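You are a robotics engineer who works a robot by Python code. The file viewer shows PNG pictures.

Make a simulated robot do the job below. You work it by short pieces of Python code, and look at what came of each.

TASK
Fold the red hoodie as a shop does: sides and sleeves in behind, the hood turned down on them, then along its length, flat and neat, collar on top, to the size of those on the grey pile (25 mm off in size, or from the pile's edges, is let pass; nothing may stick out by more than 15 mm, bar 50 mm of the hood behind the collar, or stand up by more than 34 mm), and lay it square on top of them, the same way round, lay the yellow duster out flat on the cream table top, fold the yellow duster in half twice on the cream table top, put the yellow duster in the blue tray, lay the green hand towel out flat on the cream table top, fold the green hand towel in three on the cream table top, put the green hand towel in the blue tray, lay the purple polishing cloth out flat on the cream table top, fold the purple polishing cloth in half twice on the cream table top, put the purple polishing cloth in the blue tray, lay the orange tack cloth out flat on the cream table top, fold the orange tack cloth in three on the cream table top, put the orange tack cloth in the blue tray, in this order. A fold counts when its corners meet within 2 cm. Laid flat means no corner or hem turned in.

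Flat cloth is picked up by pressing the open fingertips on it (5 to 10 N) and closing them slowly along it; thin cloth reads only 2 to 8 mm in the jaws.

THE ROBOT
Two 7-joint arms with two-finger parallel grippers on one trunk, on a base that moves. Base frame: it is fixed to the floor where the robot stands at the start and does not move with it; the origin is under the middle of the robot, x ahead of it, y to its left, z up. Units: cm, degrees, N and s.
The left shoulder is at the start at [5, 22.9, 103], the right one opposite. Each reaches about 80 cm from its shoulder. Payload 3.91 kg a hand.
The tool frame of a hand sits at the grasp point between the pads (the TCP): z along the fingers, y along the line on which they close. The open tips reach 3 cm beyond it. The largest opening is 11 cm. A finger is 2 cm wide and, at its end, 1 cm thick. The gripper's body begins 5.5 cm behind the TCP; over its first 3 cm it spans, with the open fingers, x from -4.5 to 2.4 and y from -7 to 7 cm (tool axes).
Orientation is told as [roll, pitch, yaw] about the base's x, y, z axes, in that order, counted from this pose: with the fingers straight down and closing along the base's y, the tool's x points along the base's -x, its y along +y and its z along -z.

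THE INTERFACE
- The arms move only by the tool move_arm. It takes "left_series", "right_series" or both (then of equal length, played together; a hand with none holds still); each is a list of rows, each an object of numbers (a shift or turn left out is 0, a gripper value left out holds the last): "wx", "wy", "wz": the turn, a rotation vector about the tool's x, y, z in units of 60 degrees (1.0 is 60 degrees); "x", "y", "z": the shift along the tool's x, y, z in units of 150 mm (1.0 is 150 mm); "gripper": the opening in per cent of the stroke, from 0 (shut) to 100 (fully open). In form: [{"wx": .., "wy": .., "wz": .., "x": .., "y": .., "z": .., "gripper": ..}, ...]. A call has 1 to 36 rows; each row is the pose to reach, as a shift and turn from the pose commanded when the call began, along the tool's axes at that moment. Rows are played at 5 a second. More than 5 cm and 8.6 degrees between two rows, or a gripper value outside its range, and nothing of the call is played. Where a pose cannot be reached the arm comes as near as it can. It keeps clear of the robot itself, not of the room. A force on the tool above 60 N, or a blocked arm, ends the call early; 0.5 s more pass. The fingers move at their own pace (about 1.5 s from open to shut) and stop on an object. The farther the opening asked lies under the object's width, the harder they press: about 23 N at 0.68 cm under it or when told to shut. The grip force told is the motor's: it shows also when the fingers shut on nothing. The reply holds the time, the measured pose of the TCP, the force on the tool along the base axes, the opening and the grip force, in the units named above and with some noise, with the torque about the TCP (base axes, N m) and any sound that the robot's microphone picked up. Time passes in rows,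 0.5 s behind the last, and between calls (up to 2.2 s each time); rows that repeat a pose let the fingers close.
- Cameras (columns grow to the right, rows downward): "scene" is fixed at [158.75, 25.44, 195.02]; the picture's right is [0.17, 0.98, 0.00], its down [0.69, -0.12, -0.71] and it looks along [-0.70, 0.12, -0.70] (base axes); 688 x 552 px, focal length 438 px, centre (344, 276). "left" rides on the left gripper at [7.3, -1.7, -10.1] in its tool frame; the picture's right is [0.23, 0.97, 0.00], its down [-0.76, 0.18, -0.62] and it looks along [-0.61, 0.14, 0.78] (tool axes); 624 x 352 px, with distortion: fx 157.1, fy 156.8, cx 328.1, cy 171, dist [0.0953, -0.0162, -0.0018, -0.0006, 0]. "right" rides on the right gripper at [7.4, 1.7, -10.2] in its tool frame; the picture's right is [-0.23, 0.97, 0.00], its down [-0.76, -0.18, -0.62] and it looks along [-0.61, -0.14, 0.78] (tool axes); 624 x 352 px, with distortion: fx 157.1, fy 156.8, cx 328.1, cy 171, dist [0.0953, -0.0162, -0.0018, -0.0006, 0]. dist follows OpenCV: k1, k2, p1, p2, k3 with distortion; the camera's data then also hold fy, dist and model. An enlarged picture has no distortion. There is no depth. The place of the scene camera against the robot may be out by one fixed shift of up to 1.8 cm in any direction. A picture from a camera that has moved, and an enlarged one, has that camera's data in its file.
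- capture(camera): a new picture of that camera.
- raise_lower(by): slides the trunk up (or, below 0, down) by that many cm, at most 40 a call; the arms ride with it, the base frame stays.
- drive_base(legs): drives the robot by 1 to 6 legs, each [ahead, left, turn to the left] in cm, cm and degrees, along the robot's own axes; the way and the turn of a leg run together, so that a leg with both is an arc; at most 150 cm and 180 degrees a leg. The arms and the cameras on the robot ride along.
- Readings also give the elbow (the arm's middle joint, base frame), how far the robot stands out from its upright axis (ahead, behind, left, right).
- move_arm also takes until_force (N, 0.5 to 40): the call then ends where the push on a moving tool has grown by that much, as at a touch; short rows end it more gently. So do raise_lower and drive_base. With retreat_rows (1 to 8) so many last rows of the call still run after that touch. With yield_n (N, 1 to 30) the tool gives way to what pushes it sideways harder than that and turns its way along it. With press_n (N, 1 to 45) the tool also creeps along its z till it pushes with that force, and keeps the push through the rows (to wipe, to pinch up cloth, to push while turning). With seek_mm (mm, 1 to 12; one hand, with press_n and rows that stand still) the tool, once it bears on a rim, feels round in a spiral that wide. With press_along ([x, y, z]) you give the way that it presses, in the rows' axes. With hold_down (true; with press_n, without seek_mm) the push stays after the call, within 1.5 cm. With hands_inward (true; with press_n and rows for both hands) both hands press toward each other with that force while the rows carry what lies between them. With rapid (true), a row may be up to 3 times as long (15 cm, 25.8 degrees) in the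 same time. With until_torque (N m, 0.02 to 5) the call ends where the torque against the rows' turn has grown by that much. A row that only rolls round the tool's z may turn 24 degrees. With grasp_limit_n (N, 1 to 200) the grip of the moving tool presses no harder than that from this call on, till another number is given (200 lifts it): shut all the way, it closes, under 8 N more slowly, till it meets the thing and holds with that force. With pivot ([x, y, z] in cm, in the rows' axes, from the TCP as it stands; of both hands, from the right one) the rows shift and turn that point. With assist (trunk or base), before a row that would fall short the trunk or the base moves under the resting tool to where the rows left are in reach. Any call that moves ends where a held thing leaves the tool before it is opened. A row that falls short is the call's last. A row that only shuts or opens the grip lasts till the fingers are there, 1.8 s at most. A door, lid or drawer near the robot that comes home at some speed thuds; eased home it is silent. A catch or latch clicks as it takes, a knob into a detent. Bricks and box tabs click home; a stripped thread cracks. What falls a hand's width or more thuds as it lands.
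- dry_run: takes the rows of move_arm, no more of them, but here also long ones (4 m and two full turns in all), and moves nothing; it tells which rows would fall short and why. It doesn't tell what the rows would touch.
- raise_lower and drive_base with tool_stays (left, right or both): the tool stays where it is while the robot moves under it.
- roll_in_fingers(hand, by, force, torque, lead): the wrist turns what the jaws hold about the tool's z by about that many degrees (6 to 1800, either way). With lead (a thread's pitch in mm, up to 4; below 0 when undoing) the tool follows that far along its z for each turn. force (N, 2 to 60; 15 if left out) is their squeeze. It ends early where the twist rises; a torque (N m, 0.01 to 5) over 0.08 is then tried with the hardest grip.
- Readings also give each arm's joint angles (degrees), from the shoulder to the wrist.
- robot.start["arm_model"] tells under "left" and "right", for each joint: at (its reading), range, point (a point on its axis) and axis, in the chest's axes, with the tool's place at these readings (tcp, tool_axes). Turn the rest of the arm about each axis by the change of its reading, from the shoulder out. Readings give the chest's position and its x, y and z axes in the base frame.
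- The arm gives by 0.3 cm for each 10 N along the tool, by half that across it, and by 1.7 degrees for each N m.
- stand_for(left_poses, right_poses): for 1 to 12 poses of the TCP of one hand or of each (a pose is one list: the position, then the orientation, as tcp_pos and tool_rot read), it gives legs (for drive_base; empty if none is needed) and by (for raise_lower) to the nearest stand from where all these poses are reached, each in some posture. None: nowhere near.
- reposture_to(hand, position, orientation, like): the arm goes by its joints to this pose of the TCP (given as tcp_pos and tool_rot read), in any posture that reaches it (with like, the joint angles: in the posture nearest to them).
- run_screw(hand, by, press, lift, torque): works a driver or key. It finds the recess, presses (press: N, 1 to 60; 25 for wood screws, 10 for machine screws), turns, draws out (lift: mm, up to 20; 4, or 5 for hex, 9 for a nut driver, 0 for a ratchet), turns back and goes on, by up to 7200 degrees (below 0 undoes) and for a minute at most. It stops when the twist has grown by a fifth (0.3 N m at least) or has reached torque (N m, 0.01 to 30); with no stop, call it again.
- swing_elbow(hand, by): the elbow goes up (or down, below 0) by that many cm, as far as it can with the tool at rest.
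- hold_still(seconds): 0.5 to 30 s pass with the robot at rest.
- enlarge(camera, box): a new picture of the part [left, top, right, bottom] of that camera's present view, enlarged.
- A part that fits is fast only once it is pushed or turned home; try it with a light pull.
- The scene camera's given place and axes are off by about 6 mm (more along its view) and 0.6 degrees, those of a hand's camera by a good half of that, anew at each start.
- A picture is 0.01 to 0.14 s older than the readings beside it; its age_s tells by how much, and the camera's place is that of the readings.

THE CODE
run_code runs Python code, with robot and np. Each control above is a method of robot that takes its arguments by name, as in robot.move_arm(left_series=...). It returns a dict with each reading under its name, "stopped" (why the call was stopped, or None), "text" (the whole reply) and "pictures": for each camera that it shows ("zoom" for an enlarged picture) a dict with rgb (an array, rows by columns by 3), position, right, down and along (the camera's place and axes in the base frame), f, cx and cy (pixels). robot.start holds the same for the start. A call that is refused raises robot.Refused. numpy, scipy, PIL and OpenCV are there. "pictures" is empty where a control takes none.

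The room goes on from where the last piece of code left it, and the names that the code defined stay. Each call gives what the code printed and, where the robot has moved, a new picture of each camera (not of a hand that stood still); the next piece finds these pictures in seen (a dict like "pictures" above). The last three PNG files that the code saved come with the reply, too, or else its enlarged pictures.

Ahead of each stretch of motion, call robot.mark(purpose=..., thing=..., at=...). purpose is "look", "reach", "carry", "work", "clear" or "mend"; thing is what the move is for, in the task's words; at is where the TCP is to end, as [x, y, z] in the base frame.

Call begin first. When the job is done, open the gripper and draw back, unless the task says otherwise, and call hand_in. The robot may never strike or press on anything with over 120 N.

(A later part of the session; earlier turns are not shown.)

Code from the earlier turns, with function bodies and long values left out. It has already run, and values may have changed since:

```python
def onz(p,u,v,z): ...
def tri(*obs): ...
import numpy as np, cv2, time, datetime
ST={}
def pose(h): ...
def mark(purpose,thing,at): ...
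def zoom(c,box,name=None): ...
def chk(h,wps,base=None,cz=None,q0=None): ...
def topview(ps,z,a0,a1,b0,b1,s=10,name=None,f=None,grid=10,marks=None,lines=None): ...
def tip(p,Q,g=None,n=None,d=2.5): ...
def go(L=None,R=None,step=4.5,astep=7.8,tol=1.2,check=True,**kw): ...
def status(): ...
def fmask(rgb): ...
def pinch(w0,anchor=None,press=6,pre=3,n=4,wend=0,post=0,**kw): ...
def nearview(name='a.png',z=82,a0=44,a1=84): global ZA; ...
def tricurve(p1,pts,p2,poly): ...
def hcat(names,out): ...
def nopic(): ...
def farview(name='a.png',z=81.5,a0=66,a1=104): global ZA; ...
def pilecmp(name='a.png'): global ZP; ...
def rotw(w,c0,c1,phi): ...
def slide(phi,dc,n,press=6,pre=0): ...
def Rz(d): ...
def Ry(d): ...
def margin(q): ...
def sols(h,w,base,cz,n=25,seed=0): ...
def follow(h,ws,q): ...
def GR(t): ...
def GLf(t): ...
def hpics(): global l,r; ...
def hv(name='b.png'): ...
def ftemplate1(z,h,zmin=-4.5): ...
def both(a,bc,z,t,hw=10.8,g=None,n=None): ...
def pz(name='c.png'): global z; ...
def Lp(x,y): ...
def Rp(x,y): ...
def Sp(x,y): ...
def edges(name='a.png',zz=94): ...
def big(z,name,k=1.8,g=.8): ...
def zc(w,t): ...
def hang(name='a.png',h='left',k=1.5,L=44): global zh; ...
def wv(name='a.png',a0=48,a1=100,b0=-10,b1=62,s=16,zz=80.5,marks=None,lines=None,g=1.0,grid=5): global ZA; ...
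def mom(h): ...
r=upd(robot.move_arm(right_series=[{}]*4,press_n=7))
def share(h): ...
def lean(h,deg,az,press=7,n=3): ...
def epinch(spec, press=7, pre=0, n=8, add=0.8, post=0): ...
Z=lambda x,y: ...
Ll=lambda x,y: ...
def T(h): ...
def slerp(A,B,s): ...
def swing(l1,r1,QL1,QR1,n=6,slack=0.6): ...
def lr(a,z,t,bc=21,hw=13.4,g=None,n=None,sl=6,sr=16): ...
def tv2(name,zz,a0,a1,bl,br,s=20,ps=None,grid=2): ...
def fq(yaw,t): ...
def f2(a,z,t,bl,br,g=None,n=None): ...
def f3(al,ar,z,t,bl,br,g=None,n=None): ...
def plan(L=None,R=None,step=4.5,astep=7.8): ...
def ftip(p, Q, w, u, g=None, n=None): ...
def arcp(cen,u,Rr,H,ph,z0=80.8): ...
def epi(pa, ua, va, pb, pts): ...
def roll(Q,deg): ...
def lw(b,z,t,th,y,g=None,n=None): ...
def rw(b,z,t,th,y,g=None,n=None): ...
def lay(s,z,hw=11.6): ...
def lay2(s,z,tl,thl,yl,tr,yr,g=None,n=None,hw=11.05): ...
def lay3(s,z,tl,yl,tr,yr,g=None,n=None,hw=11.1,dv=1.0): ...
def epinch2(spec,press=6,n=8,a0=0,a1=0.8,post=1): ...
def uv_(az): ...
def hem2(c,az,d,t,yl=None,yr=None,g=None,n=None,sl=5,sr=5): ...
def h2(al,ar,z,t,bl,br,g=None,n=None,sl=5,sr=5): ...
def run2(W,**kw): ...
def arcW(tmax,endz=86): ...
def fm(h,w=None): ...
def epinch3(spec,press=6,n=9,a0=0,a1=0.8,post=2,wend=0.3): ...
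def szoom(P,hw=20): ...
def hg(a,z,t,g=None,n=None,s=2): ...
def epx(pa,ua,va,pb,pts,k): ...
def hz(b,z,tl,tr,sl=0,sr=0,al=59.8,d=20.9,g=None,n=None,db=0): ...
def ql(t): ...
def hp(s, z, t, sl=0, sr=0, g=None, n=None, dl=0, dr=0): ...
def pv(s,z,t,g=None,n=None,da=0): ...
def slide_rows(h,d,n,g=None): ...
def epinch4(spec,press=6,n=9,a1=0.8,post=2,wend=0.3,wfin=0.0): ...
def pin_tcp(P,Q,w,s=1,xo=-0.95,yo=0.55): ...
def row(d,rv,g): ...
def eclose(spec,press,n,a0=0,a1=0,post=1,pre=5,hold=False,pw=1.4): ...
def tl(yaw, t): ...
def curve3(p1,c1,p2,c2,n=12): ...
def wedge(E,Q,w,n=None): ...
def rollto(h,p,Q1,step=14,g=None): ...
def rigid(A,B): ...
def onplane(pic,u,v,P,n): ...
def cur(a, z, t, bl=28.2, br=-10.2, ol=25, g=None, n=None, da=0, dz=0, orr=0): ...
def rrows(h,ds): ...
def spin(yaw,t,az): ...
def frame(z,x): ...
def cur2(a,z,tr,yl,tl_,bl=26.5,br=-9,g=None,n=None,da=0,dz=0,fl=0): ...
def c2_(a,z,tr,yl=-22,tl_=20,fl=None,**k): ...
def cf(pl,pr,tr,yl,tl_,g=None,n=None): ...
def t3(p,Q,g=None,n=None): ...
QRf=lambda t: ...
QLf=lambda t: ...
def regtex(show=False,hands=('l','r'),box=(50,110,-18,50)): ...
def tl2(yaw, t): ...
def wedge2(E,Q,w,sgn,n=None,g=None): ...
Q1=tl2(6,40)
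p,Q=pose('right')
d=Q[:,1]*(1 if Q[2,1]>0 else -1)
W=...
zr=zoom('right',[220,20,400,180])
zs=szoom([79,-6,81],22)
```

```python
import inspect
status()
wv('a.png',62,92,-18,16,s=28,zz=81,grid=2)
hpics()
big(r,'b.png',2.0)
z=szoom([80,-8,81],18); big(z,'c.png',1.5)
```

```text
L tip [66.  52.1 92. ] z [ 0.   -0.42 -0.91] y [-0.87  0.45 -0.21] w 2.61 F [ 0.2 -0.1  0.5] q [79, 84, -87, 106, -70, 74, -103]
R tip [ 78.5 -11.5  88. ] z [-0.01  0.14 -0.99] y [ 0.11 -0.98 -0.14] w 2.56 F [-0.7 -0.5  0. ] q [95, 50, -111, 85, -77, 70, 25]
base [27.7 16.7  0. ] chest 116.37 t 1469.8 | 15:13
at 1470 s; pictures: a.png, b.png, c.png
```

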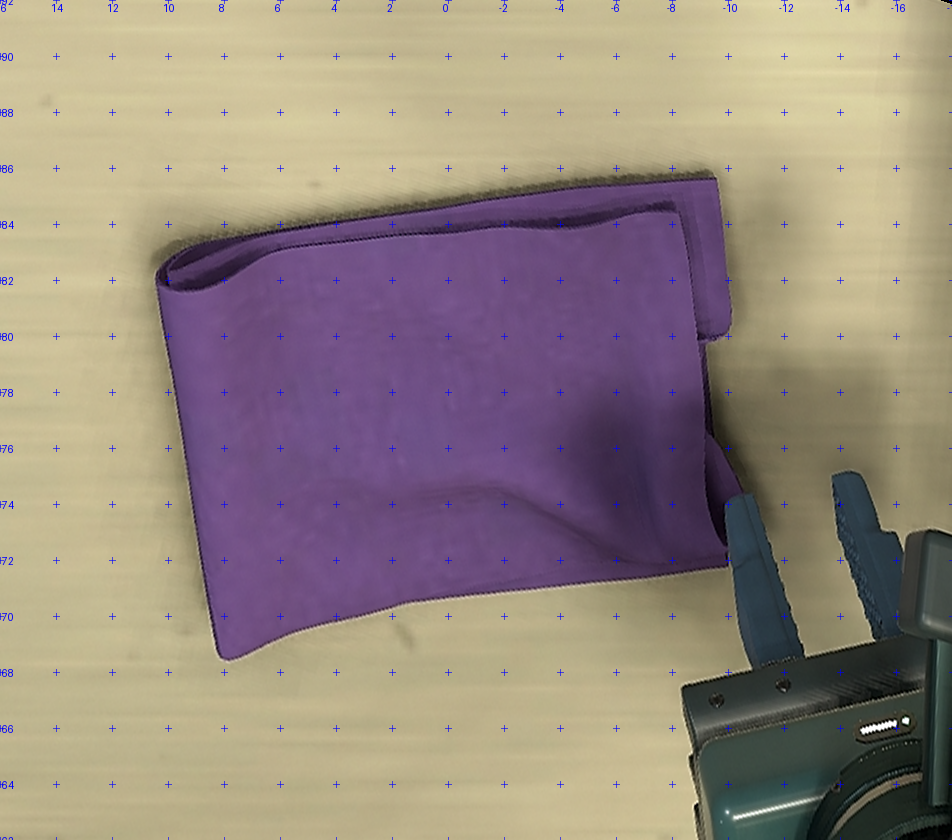

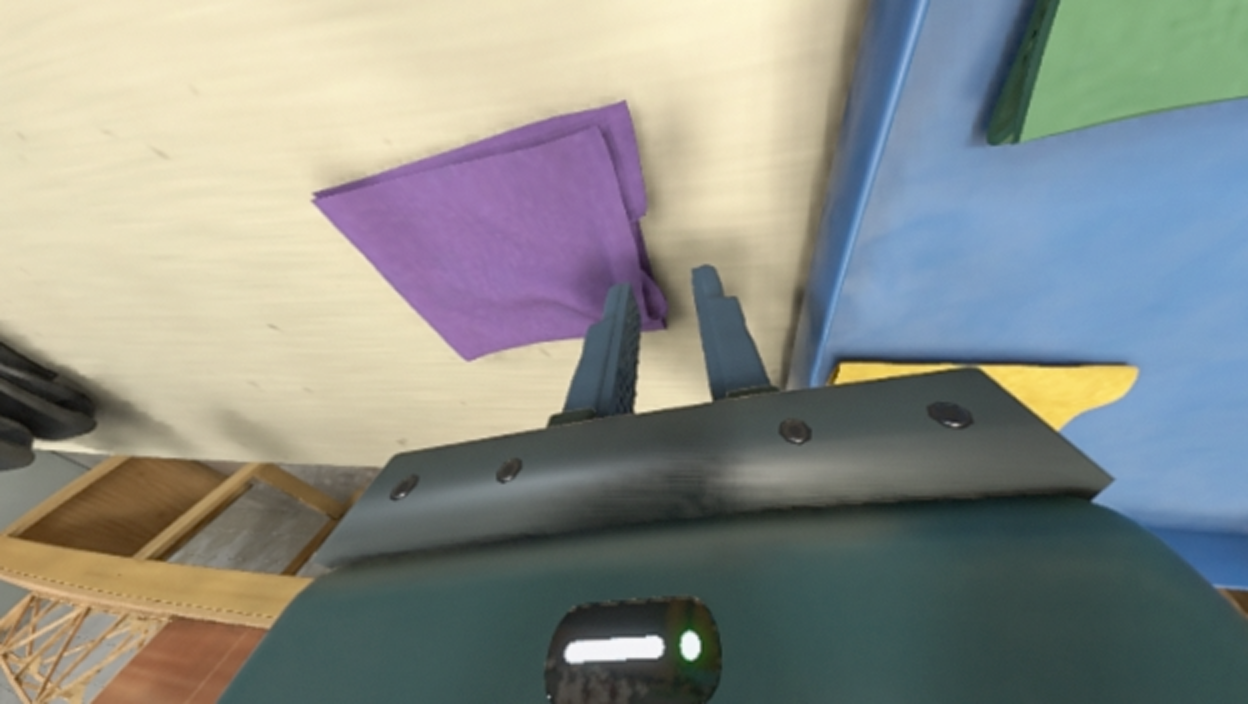

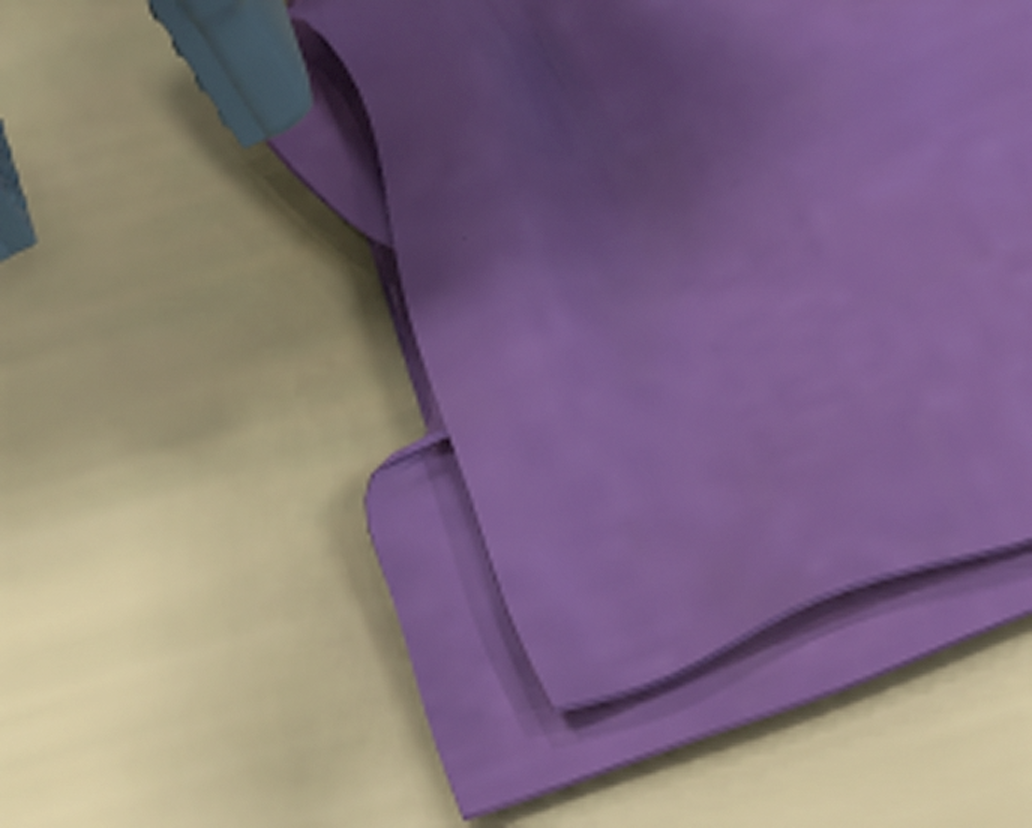

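```python
z1=zoom('right',[275,40,365,175]); big(z1,'a.png',1.5)
z2=zoom('right',[295,90,345,135]); big(z2,'b.png',1.5)
print(z1['rgb'].shape,z2['rgb'].shape)
z3=szoom([78,-9,81],9); big(z3,'c.png',1.5,0.7)
```

```text
(350, 624, 3) (350, 624, 3)
at 1470 s; pictures: a.png, b.png, c.png
```

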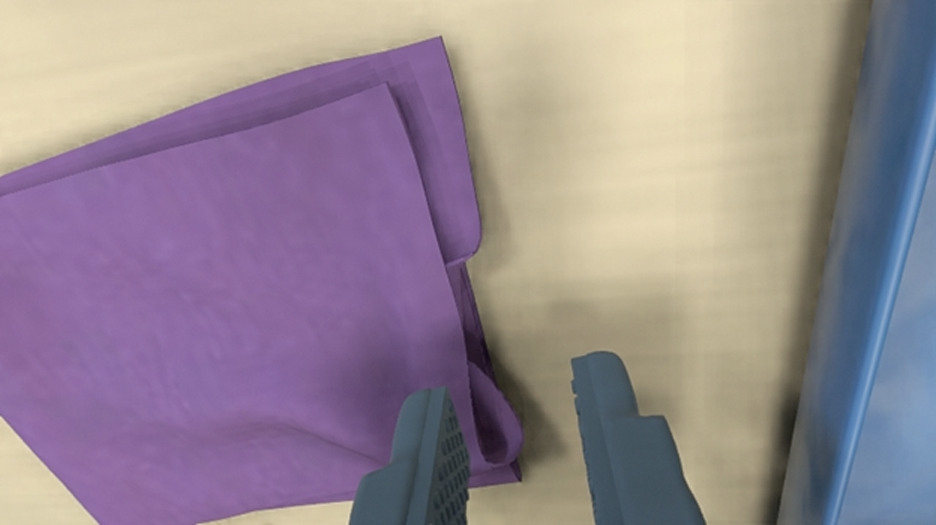

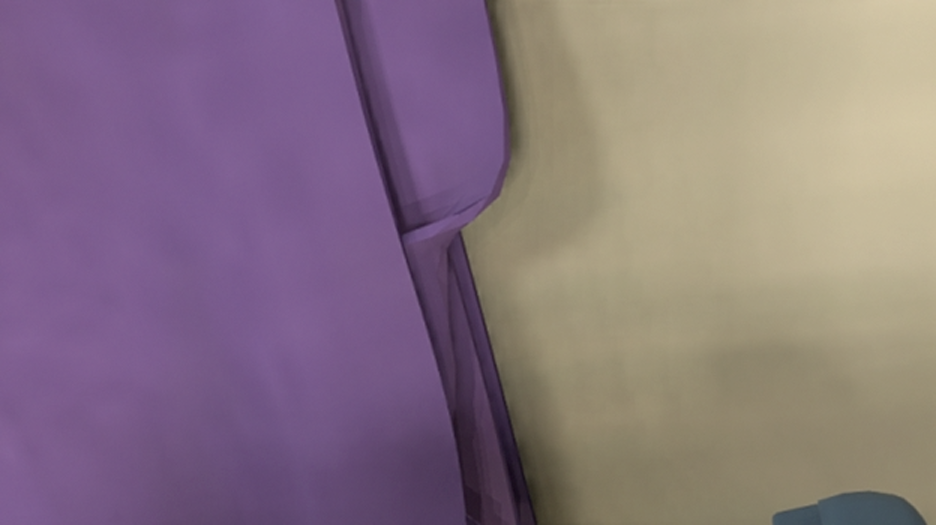

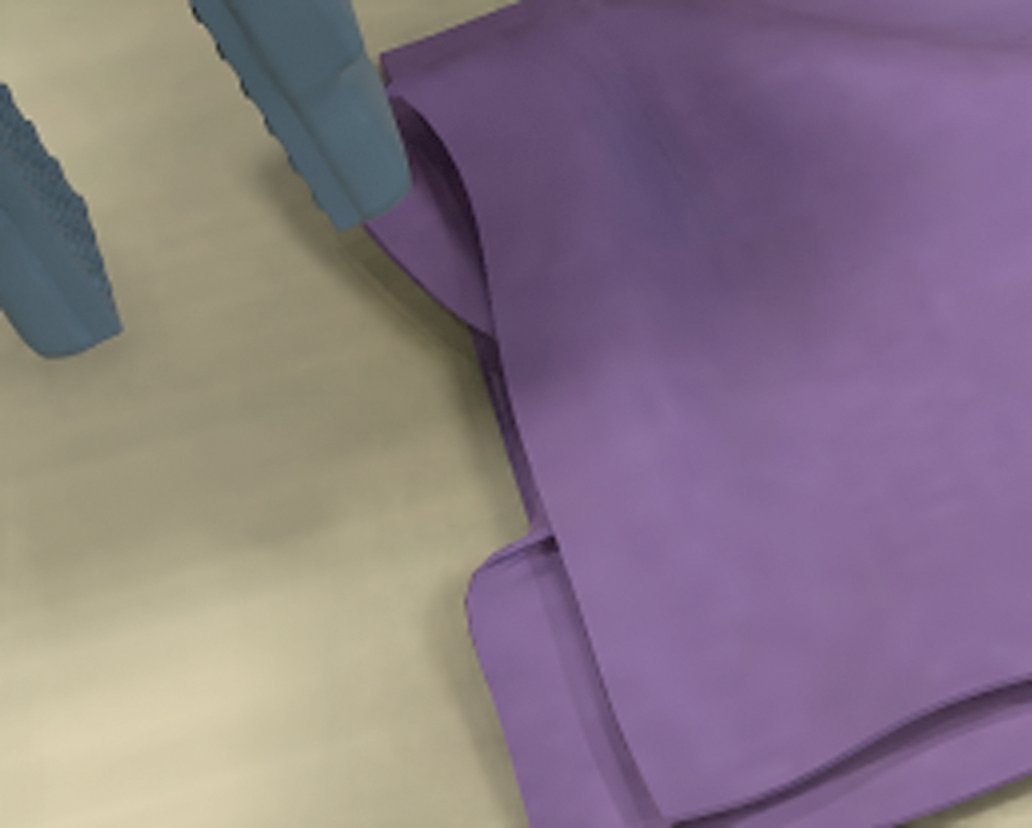

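```python
c3=tri((z1,442/1.5,37/1.5),(z,466/1.5,818/1.5));c4=tri((z1,387/1.5,83/1.5),(z,562/1.5,711/1.5))
print(c3,c4,np.linalg.norm(c3[0]-c4[0]))
for zz in(80.7,81,81.3,81.6,82):
    print(zz,onz(z1,442/1.5,37/1.5,zz).round(2),onz(z,466/1.5,818/1.5,zz).round(2),onz(z1,387/1.5,83/1.5,zz).round(2),onz(z,562/1.5,711/1.5,zz).round(2))
print('near base corner',tri((z1,521/1.5,481/1.5),(z3,381/1.5,54/1.5)))
print('loop fold',tri((z1,497/1.5,462/1.5),(z3,397/1.5,97/1.5)))
print('notch',tri((z1,466/1.5,259/1.5),(z3,490/1.5,562/1.5)))
topview([z1],81.2,68,88,-14,0,s=45,name='a.png',grid=1)
```

```text
(array([84.96815645, -9.73861119, 79.84275517]), [0.13, 0.13]) (array([84.19565534, -8.2437958 , 80.44792619]), [0.1, 0.1]) 1.7881451333336371
80.7 [ 85.07 -10.05  80.7 ] [85.46 -9.55 80.7 ] [84.27 -8.41 80.7 ] [84.29 -8.15 80.7 ]
81 [ 85.08 -10.12  81.  ] [85.65 -9.53 81.  ] [84.3 -8.5 81. ] [84.49 -8.13 81.  ]
81.3 [ 85.1  -10.18  81.3 ] [85.85 -9.5  81.3 ] [84.33 -8.59 81.3 ] [84.69 -8.1  81.3 ]
81.6 [ 85.11 -10.25  81.6 ] [86.05 -9.48 81.6 ] [84.35 -8.69 81.6 ] [84.9  -8.08 81.6 ]
82 [ 85.13 -10.34  82.  ] [86.31 -9.44 82.  ] [84.39 -8.81 82.  ] [85.16 -8.05 82.  ]
near base corner (array([ 69.55358044, -10.19326401,  78.40642181]), [0.19, 0.19])
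loop fold (array([72.27005496, -9.85733701, 80.84606985]), [0.14, 0.14])
notch (array([79.50742975, -9.74195482, 80.30817764]), [0.05, 0.05])
at 1470 s; pictures: a.png
```

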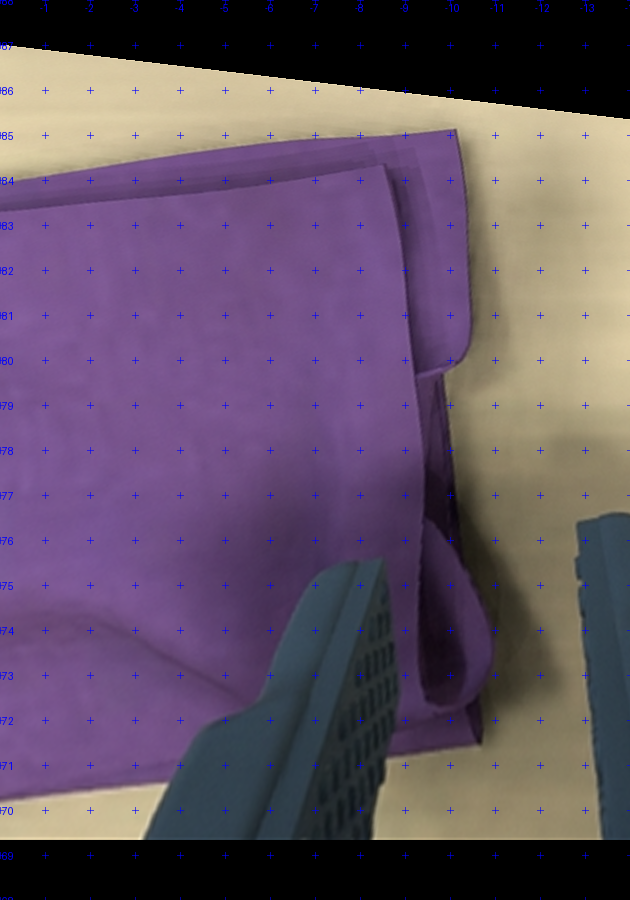

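```python
mark('work','purple polishing cloth',[83.2,-8.0,83.8])
Qp=tl2(6,2)
go(R=[t3([83.1,-8.0,82.6],Qp,2.8)])
status()
hpics()
z1=zoom('right',[255,70,395,190]); big(z1,'a.png',1.6)
topview([z1],81.1,76,88,-14,-2,s=60,name='b.png',grid=1)
z=szoom([83,-8,81.5],11); big(z,'c.png',1.3)
```

```text
L tip [66.  52.1 92. ] z [ 0.   -0.42 -0.91] y [-0.87  0.45 -0.21] w 2.61 F [0.7 1.3 0.1] q [79, 84, -87, 106, -70, 74, -103]
R tip [83.1 -7.8 83.1] z [-0.01  0.04 -1.  ] y [ 0.11 -0.99 -0.04] w 2.87 F [-0.2  0.2 -0.1] q [89, 36, -112, 71, -80, 67, 27]
base [27.7 16.7  0. ] chest 116.37 t 1470.8 | 15:16
at 1471 s; pictures: scene, right, a.png, b.png, c.png
```

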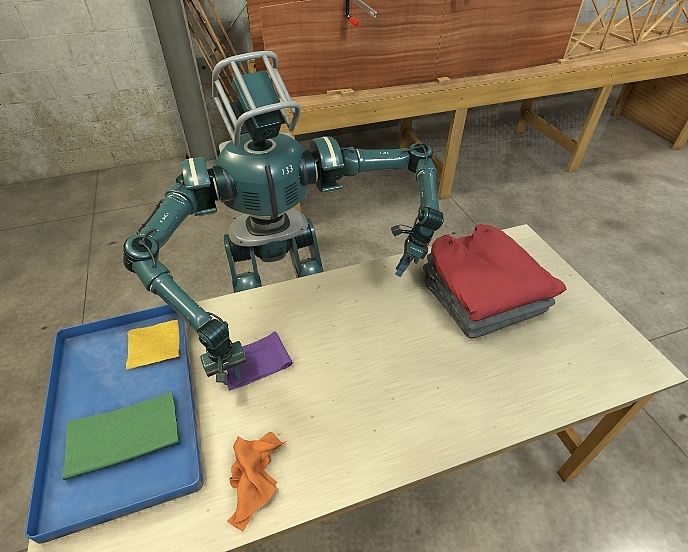

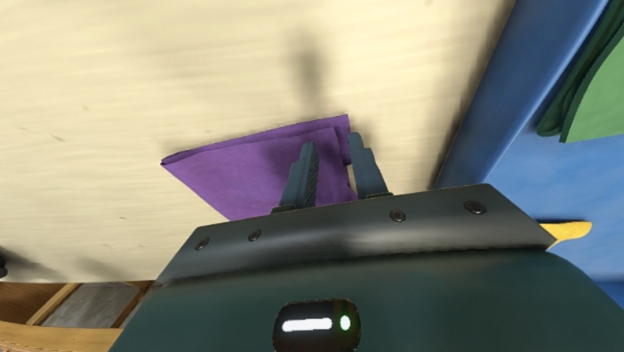

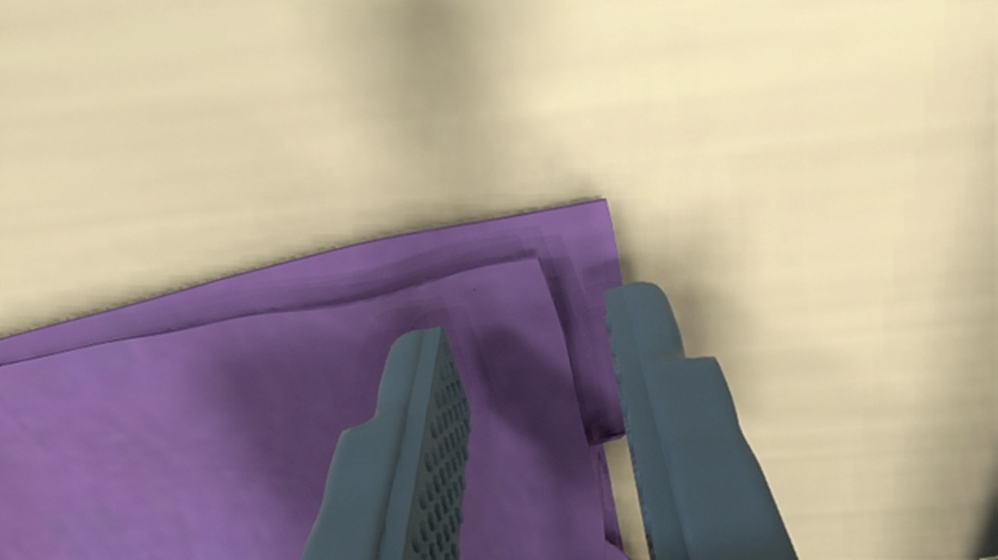

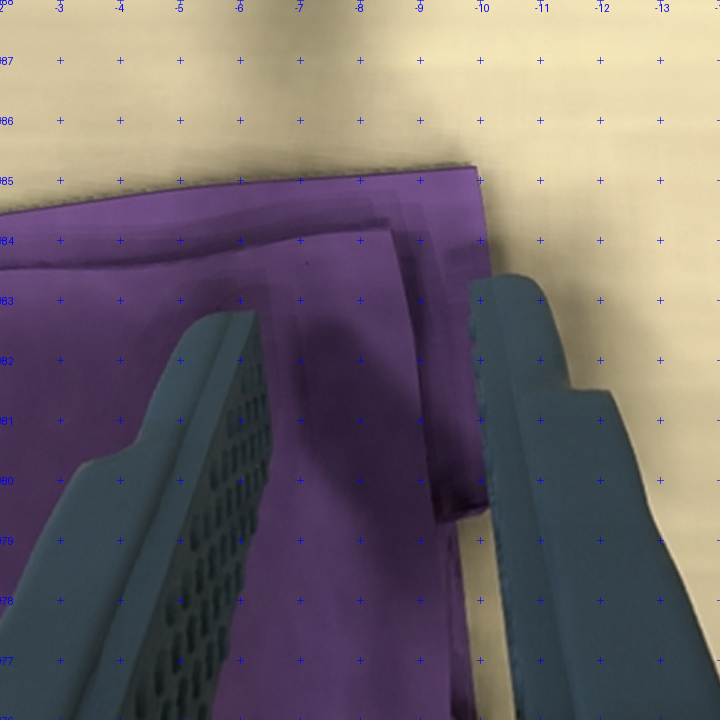

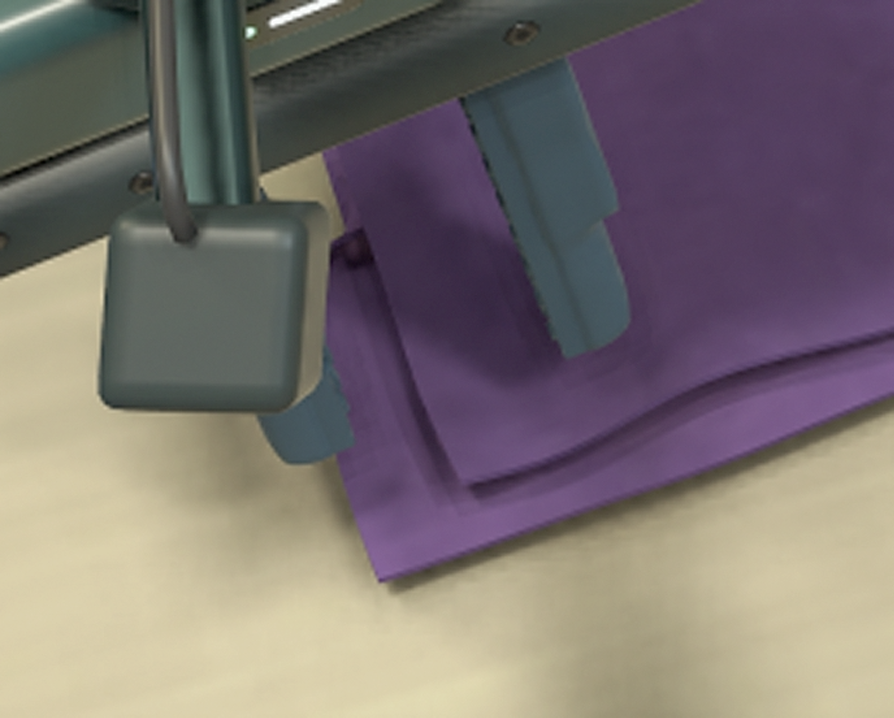

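```python
p,Q=pose('right')
r_=go(R=[(p-np.array([0,0,2.1]),Q,None,3)],until_force=1.5); print(r_['stopped'],T('right').round(2))
r_=eclose({'right':(2.8,0.0,[-0.105,1,0])},4,9,a0=0,a1=0,pre=4,post=2)
status()
z1=zoom('right',[255,70,395,190]); big(z1,'a.png',1.6)
z=szoom([83,-7.5,81.5],9); big(z,'c.png',1.3)
```

```text
None [83.02 -7.77 81.1 ]
L tip [66.  52.1 92. ] z [ 0.   -0.42 -0.91] y [-0.87  0.45 -0.21] w 2.61 F [ 0.3  0.2 -0.4] q [79, 84, -87, 106, -70, 74, -103]
R tip [83.  -6.6 81. ] z [ 0.    0.04 -1.  ] y [ 0.1  -0.99 -0.04] w 0.19 F [-0.1 -0.4  4.5] q [87, 34, -113, 70, -82, 65, 29]
base [27.7 16.7  0. ] chest 116.37 t 1475.5 | 15:16
at 1475 s; pictures: scene, right, a.png, c.png
```

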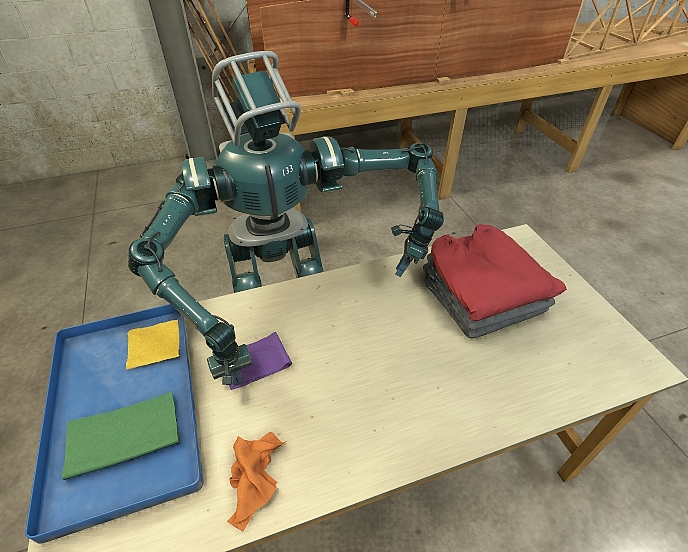

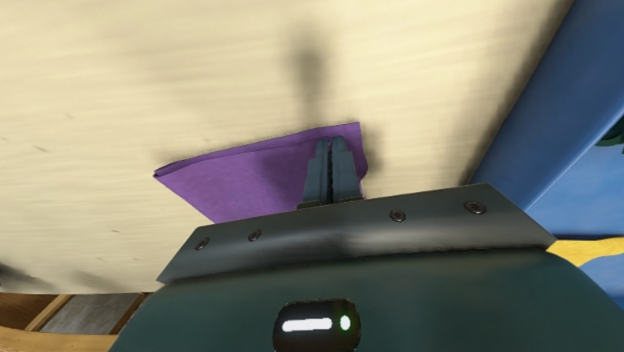

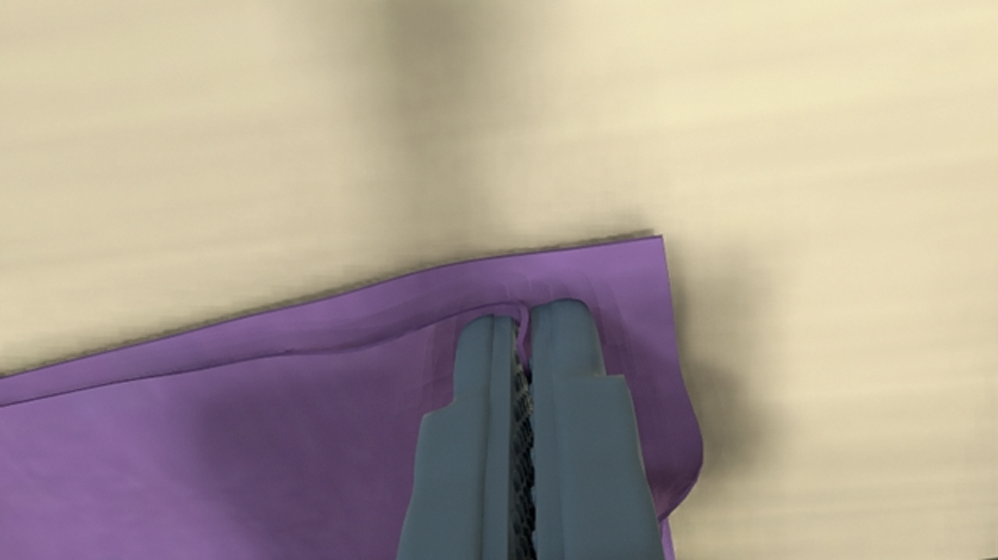

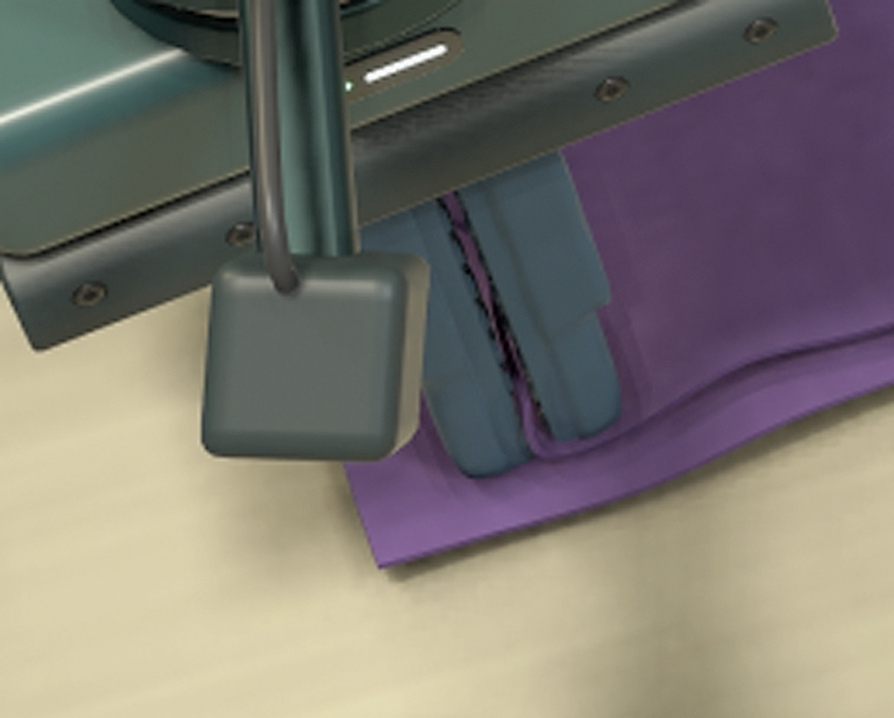

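```python
P0=T('right');print(P0)
p,Q=pose('right')
go(R=[(p+np.array([0.1,0.1,1.2]),Q,None,1),(p+np.array([0.6,-0.4,2.2]),Q,None,2),(p+np.array([1.1,-1.1,1.6]),Q,None,2)])
status()
z1=zoom('right',[235,60,415,200]); big(z1,'a.png',1.6)
wv('b.png',62,92,-18,16,s=28,zz=81,grid=2)
z=szoom([80,-7.5,81.5],16); big(z,'c.png',1.3)
```

```text
[83.00373856 -6.56275424 80.96171326]
L tip [66.  52.1 92. ] z [ 0.   -0.42 -0.91] y [-0.87  0.45 -0.21] w 2.61 F [-0.3  0.7 -0.6] q [79, 84, -87, 106, -70, 74, -103]
R tip [83.9 -7.8 82.4] z [-0.    0.04 -1.  ] y [ 0.1  -0.99 -0.04] w 0.19 F [-0.6  0.7 -0.9] q [88, 34, -112, 68, -81, 67, 26]
base [27.7 16.7  0. ] chest 116.37 t 1476.8 | 15:16
at 1477 s; pictures: scene, right, a.png, b.png, c.png
```

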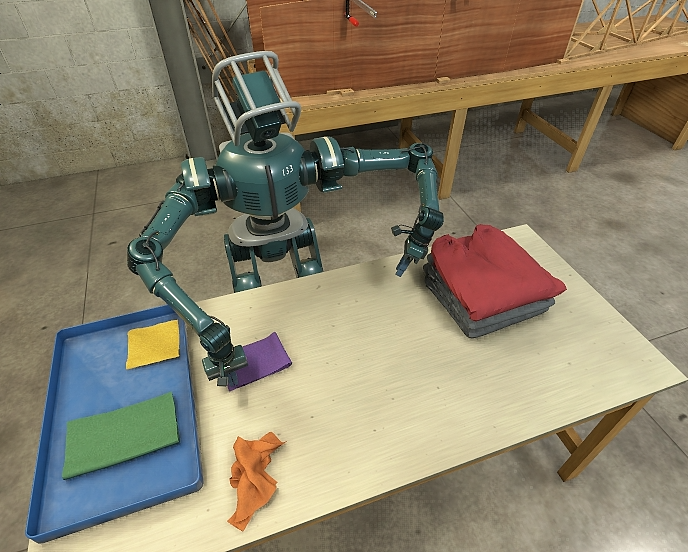

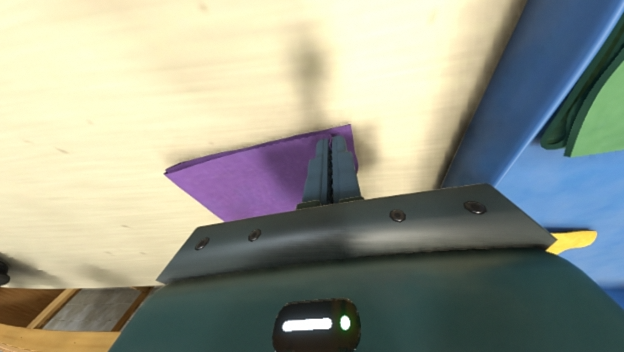

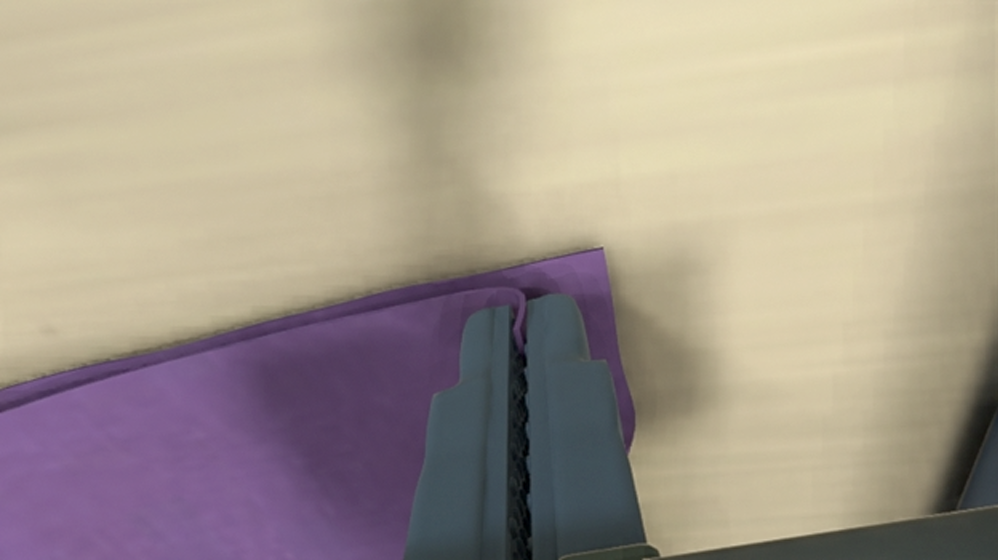

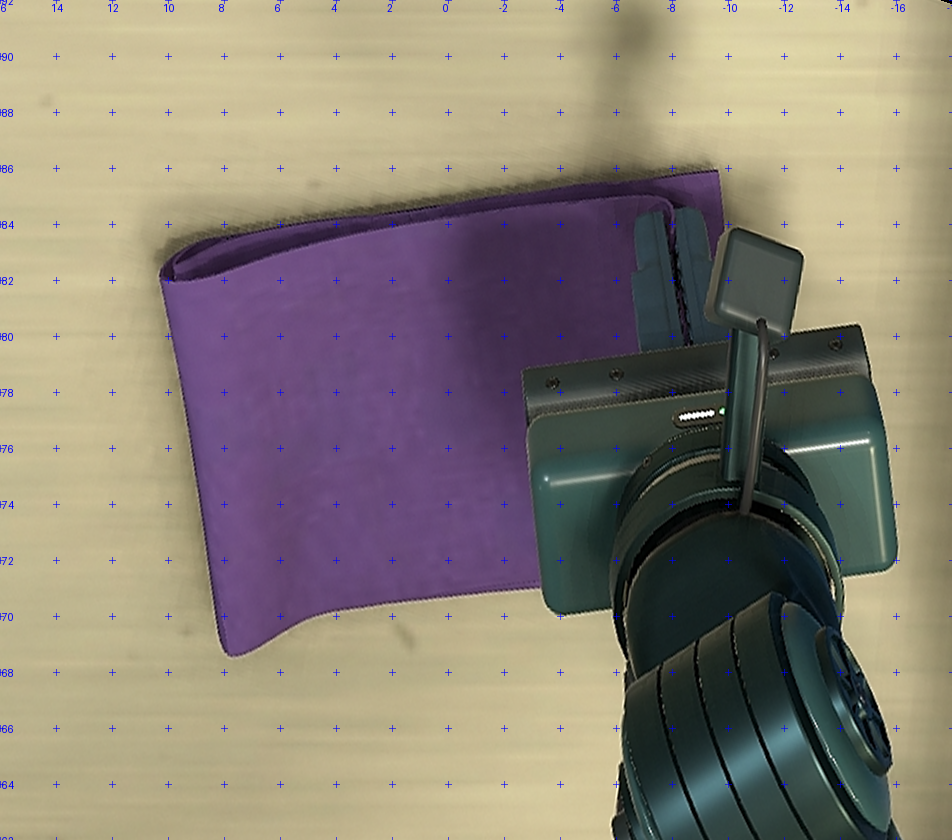

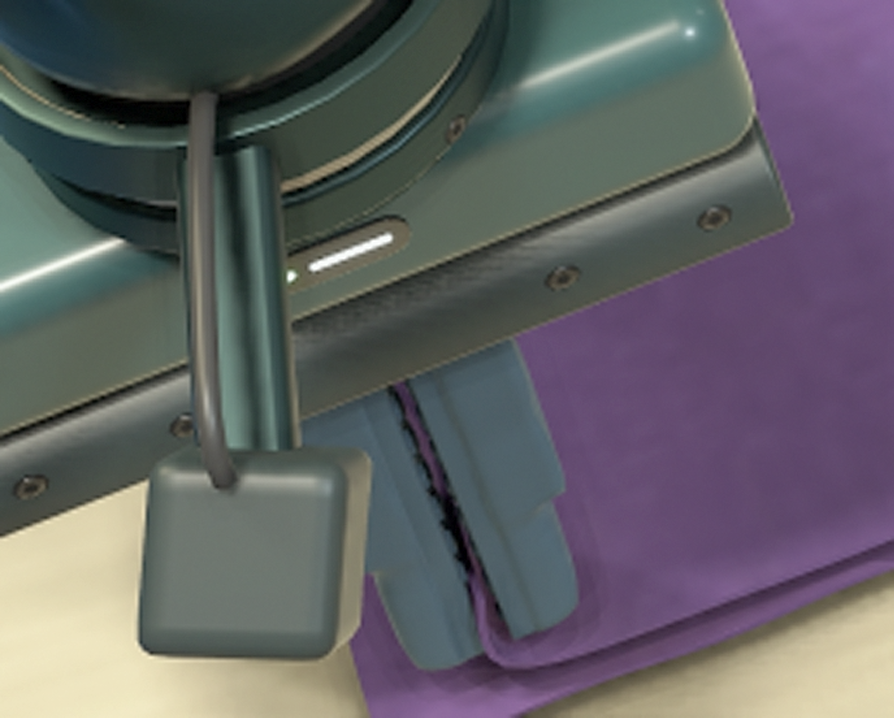

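```python
p,Q=pose('right')
u=np.array([-0.105,1,0])
pd=p+np.array([0,0.1,-1.3])
W=[(pd,Q,None,2)]
for w in (1.0,2.0,3.0,3.6):
    W.append((pd-u*(w-0.2)/2,Q,w,1))
W.append((pd-u*1.7,Q,3.6,2))
mark('clear','purple polishing cloth',[84,-11,90])
W.append((pd-u*1.8+np.array([0,0,2.0]),Q,3.6,1))
W.append((pd-u*3.5+np.array([0,0,6.0]),Q,4.0,2))
go(R=W)
status()
z1=zoom('right',[235,60,415,200]); big(z1,'a.png',1.6)
wv('b.png',62,92,-18,16,s=28,zz=81,grid=2)
z=szoom([80,-7.5,81.5],16); big(z,'c.png',1.3)
```

```text
L tip [66.  52.1 92. ] z [ 0.   -0.42 -0.91] y [-0.87  0.45 -0.21] w 2.61 F [-0.2 -0.1  0. ] q [79, 84, -87, 106, -70, 74, -103]
R tip [ 84.3 -11.3  87. ] z [-0.    0.04 -1.  ] y [ 0.1  -0.99 -0.04] w 3.97 F [ 0.4 -0.1  0.1] q [92, 39, -110, 68, -79, 73, 22]
base [27.7 16.7  0. ] chest 116.36 t 1479.5 | 15:17
at 1479 s; pictures: scene, right, a.png, b.png, c.png
```

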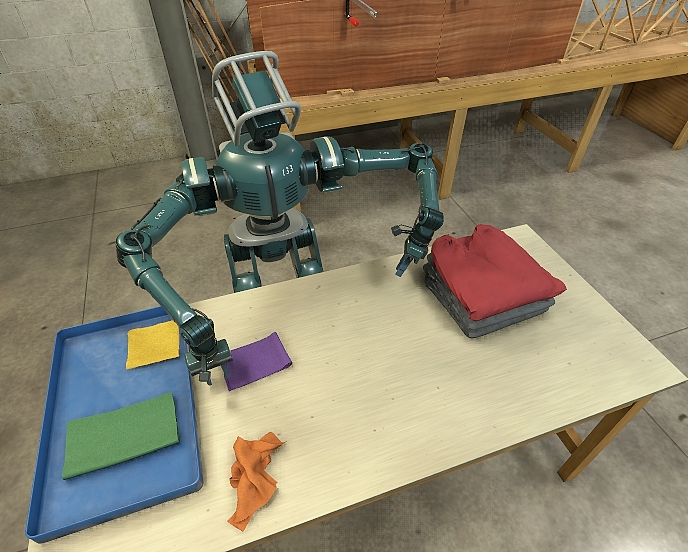

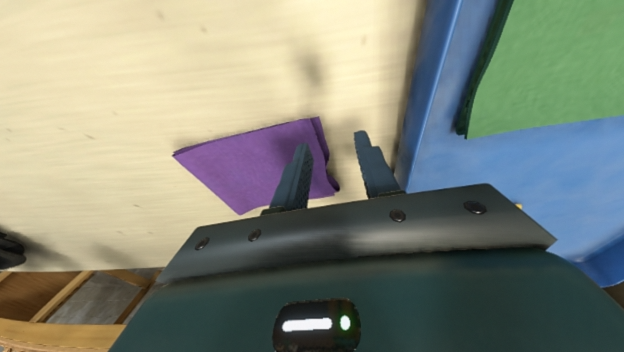

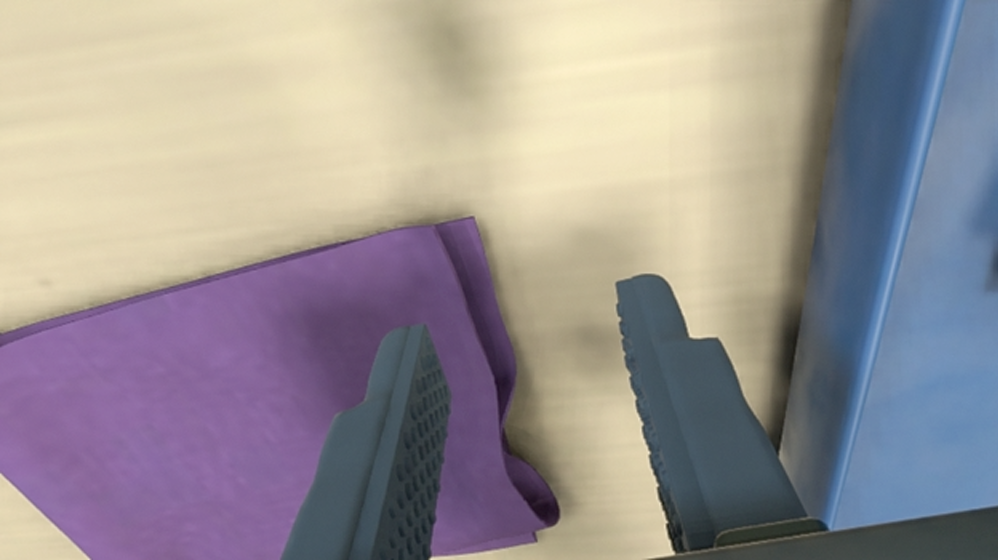

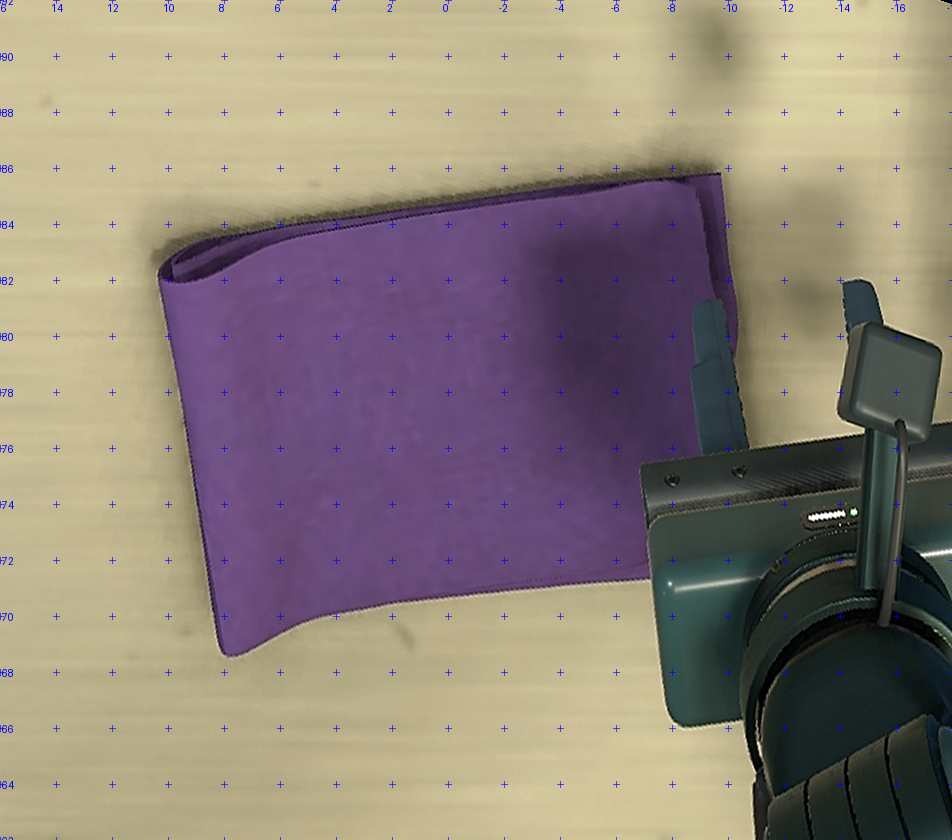

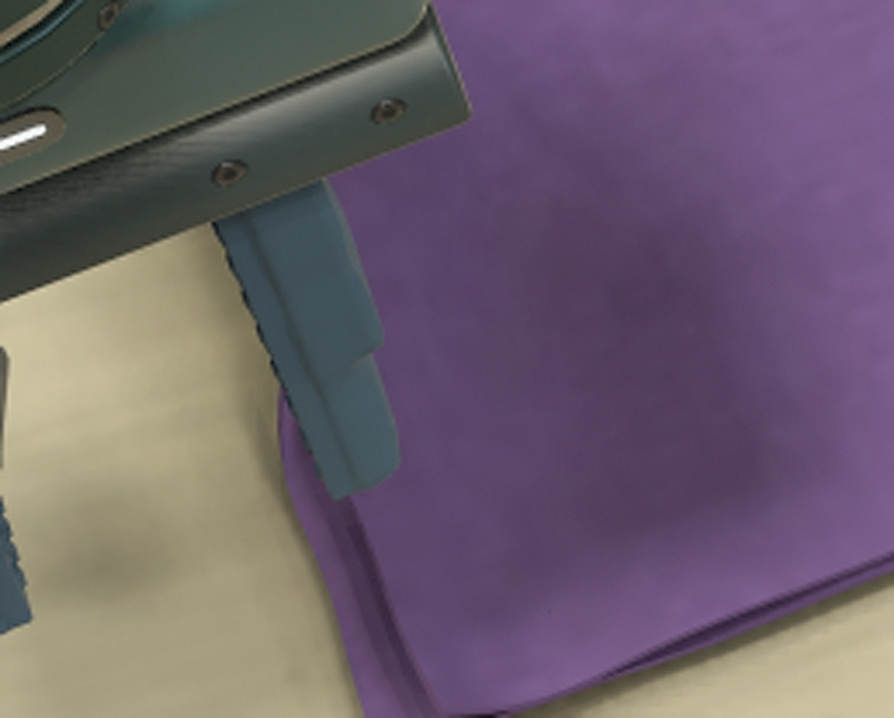

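```python
z=szoom([84,-8.5,81.5],10); big(z,'c.png',1.3)
wv('a.png',44,114,-62,-14,s=14,zz=81.3,grid=5)
print(ST.keys())
print({k:v for k,v in ST.items() if 'stands' in k or 'out' in k})
```

```text
dict_keys(['stopped', 'time_s', 'left_tcp_pos', 'left_tool_rot', 'left_ft_force', 'left_moment', 'left_width', 'left_finger_force', 'left_joint angles', 'left_elbow', 'right_tcp_pos', 'right_tool_rot', 'right_ft_force', 'right_moment', 'right_width', 'right_finger_force', 'right_joint angles', 'right_elbow', 'trunk travel left (down, up)', 'robot x, y, heading', 'stands out', 'chest position', 'chest axes', 'arm_model', "right joints allow a turn about the tool's z of", 'stopped in row 4 (right hand)', 'left_mean force', 'right_mean force', "left joints allow a turn about the tool's z of", 'stops so far', 'stopped in leg 1', 'left hand out of reach, approached as far as the arm can', 'right hand out of reach, approached as far as the arm can', 'cut short', 'stopped in row 4 (left hand)', 'stopped in row 3 (left hand)', 'right_still pressing with', 'stopped in row 9 (right hand)'])
{'stands out': [67.0, 29.5, 59.3, 47.6], "right joints allow a turn about the tool's z of": [150.0, -190.0], "left joints allow a turn about the tool's z of": [70.0, -270.0], 'left hand out of reach, approached as far as the arm can': 'row 2 (row 2: joint 6 at its end (1 is at the shoulder); short by 0.4 cm and 0.0 degrees)', 'right hand out of reach, approached as far as the arm can': "row 3 (row 3: the arm would meet the robot's body; short by 3.5 cm and 1.0 degrees)"}
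at 1479 s; pictures: c.png, a.png
```

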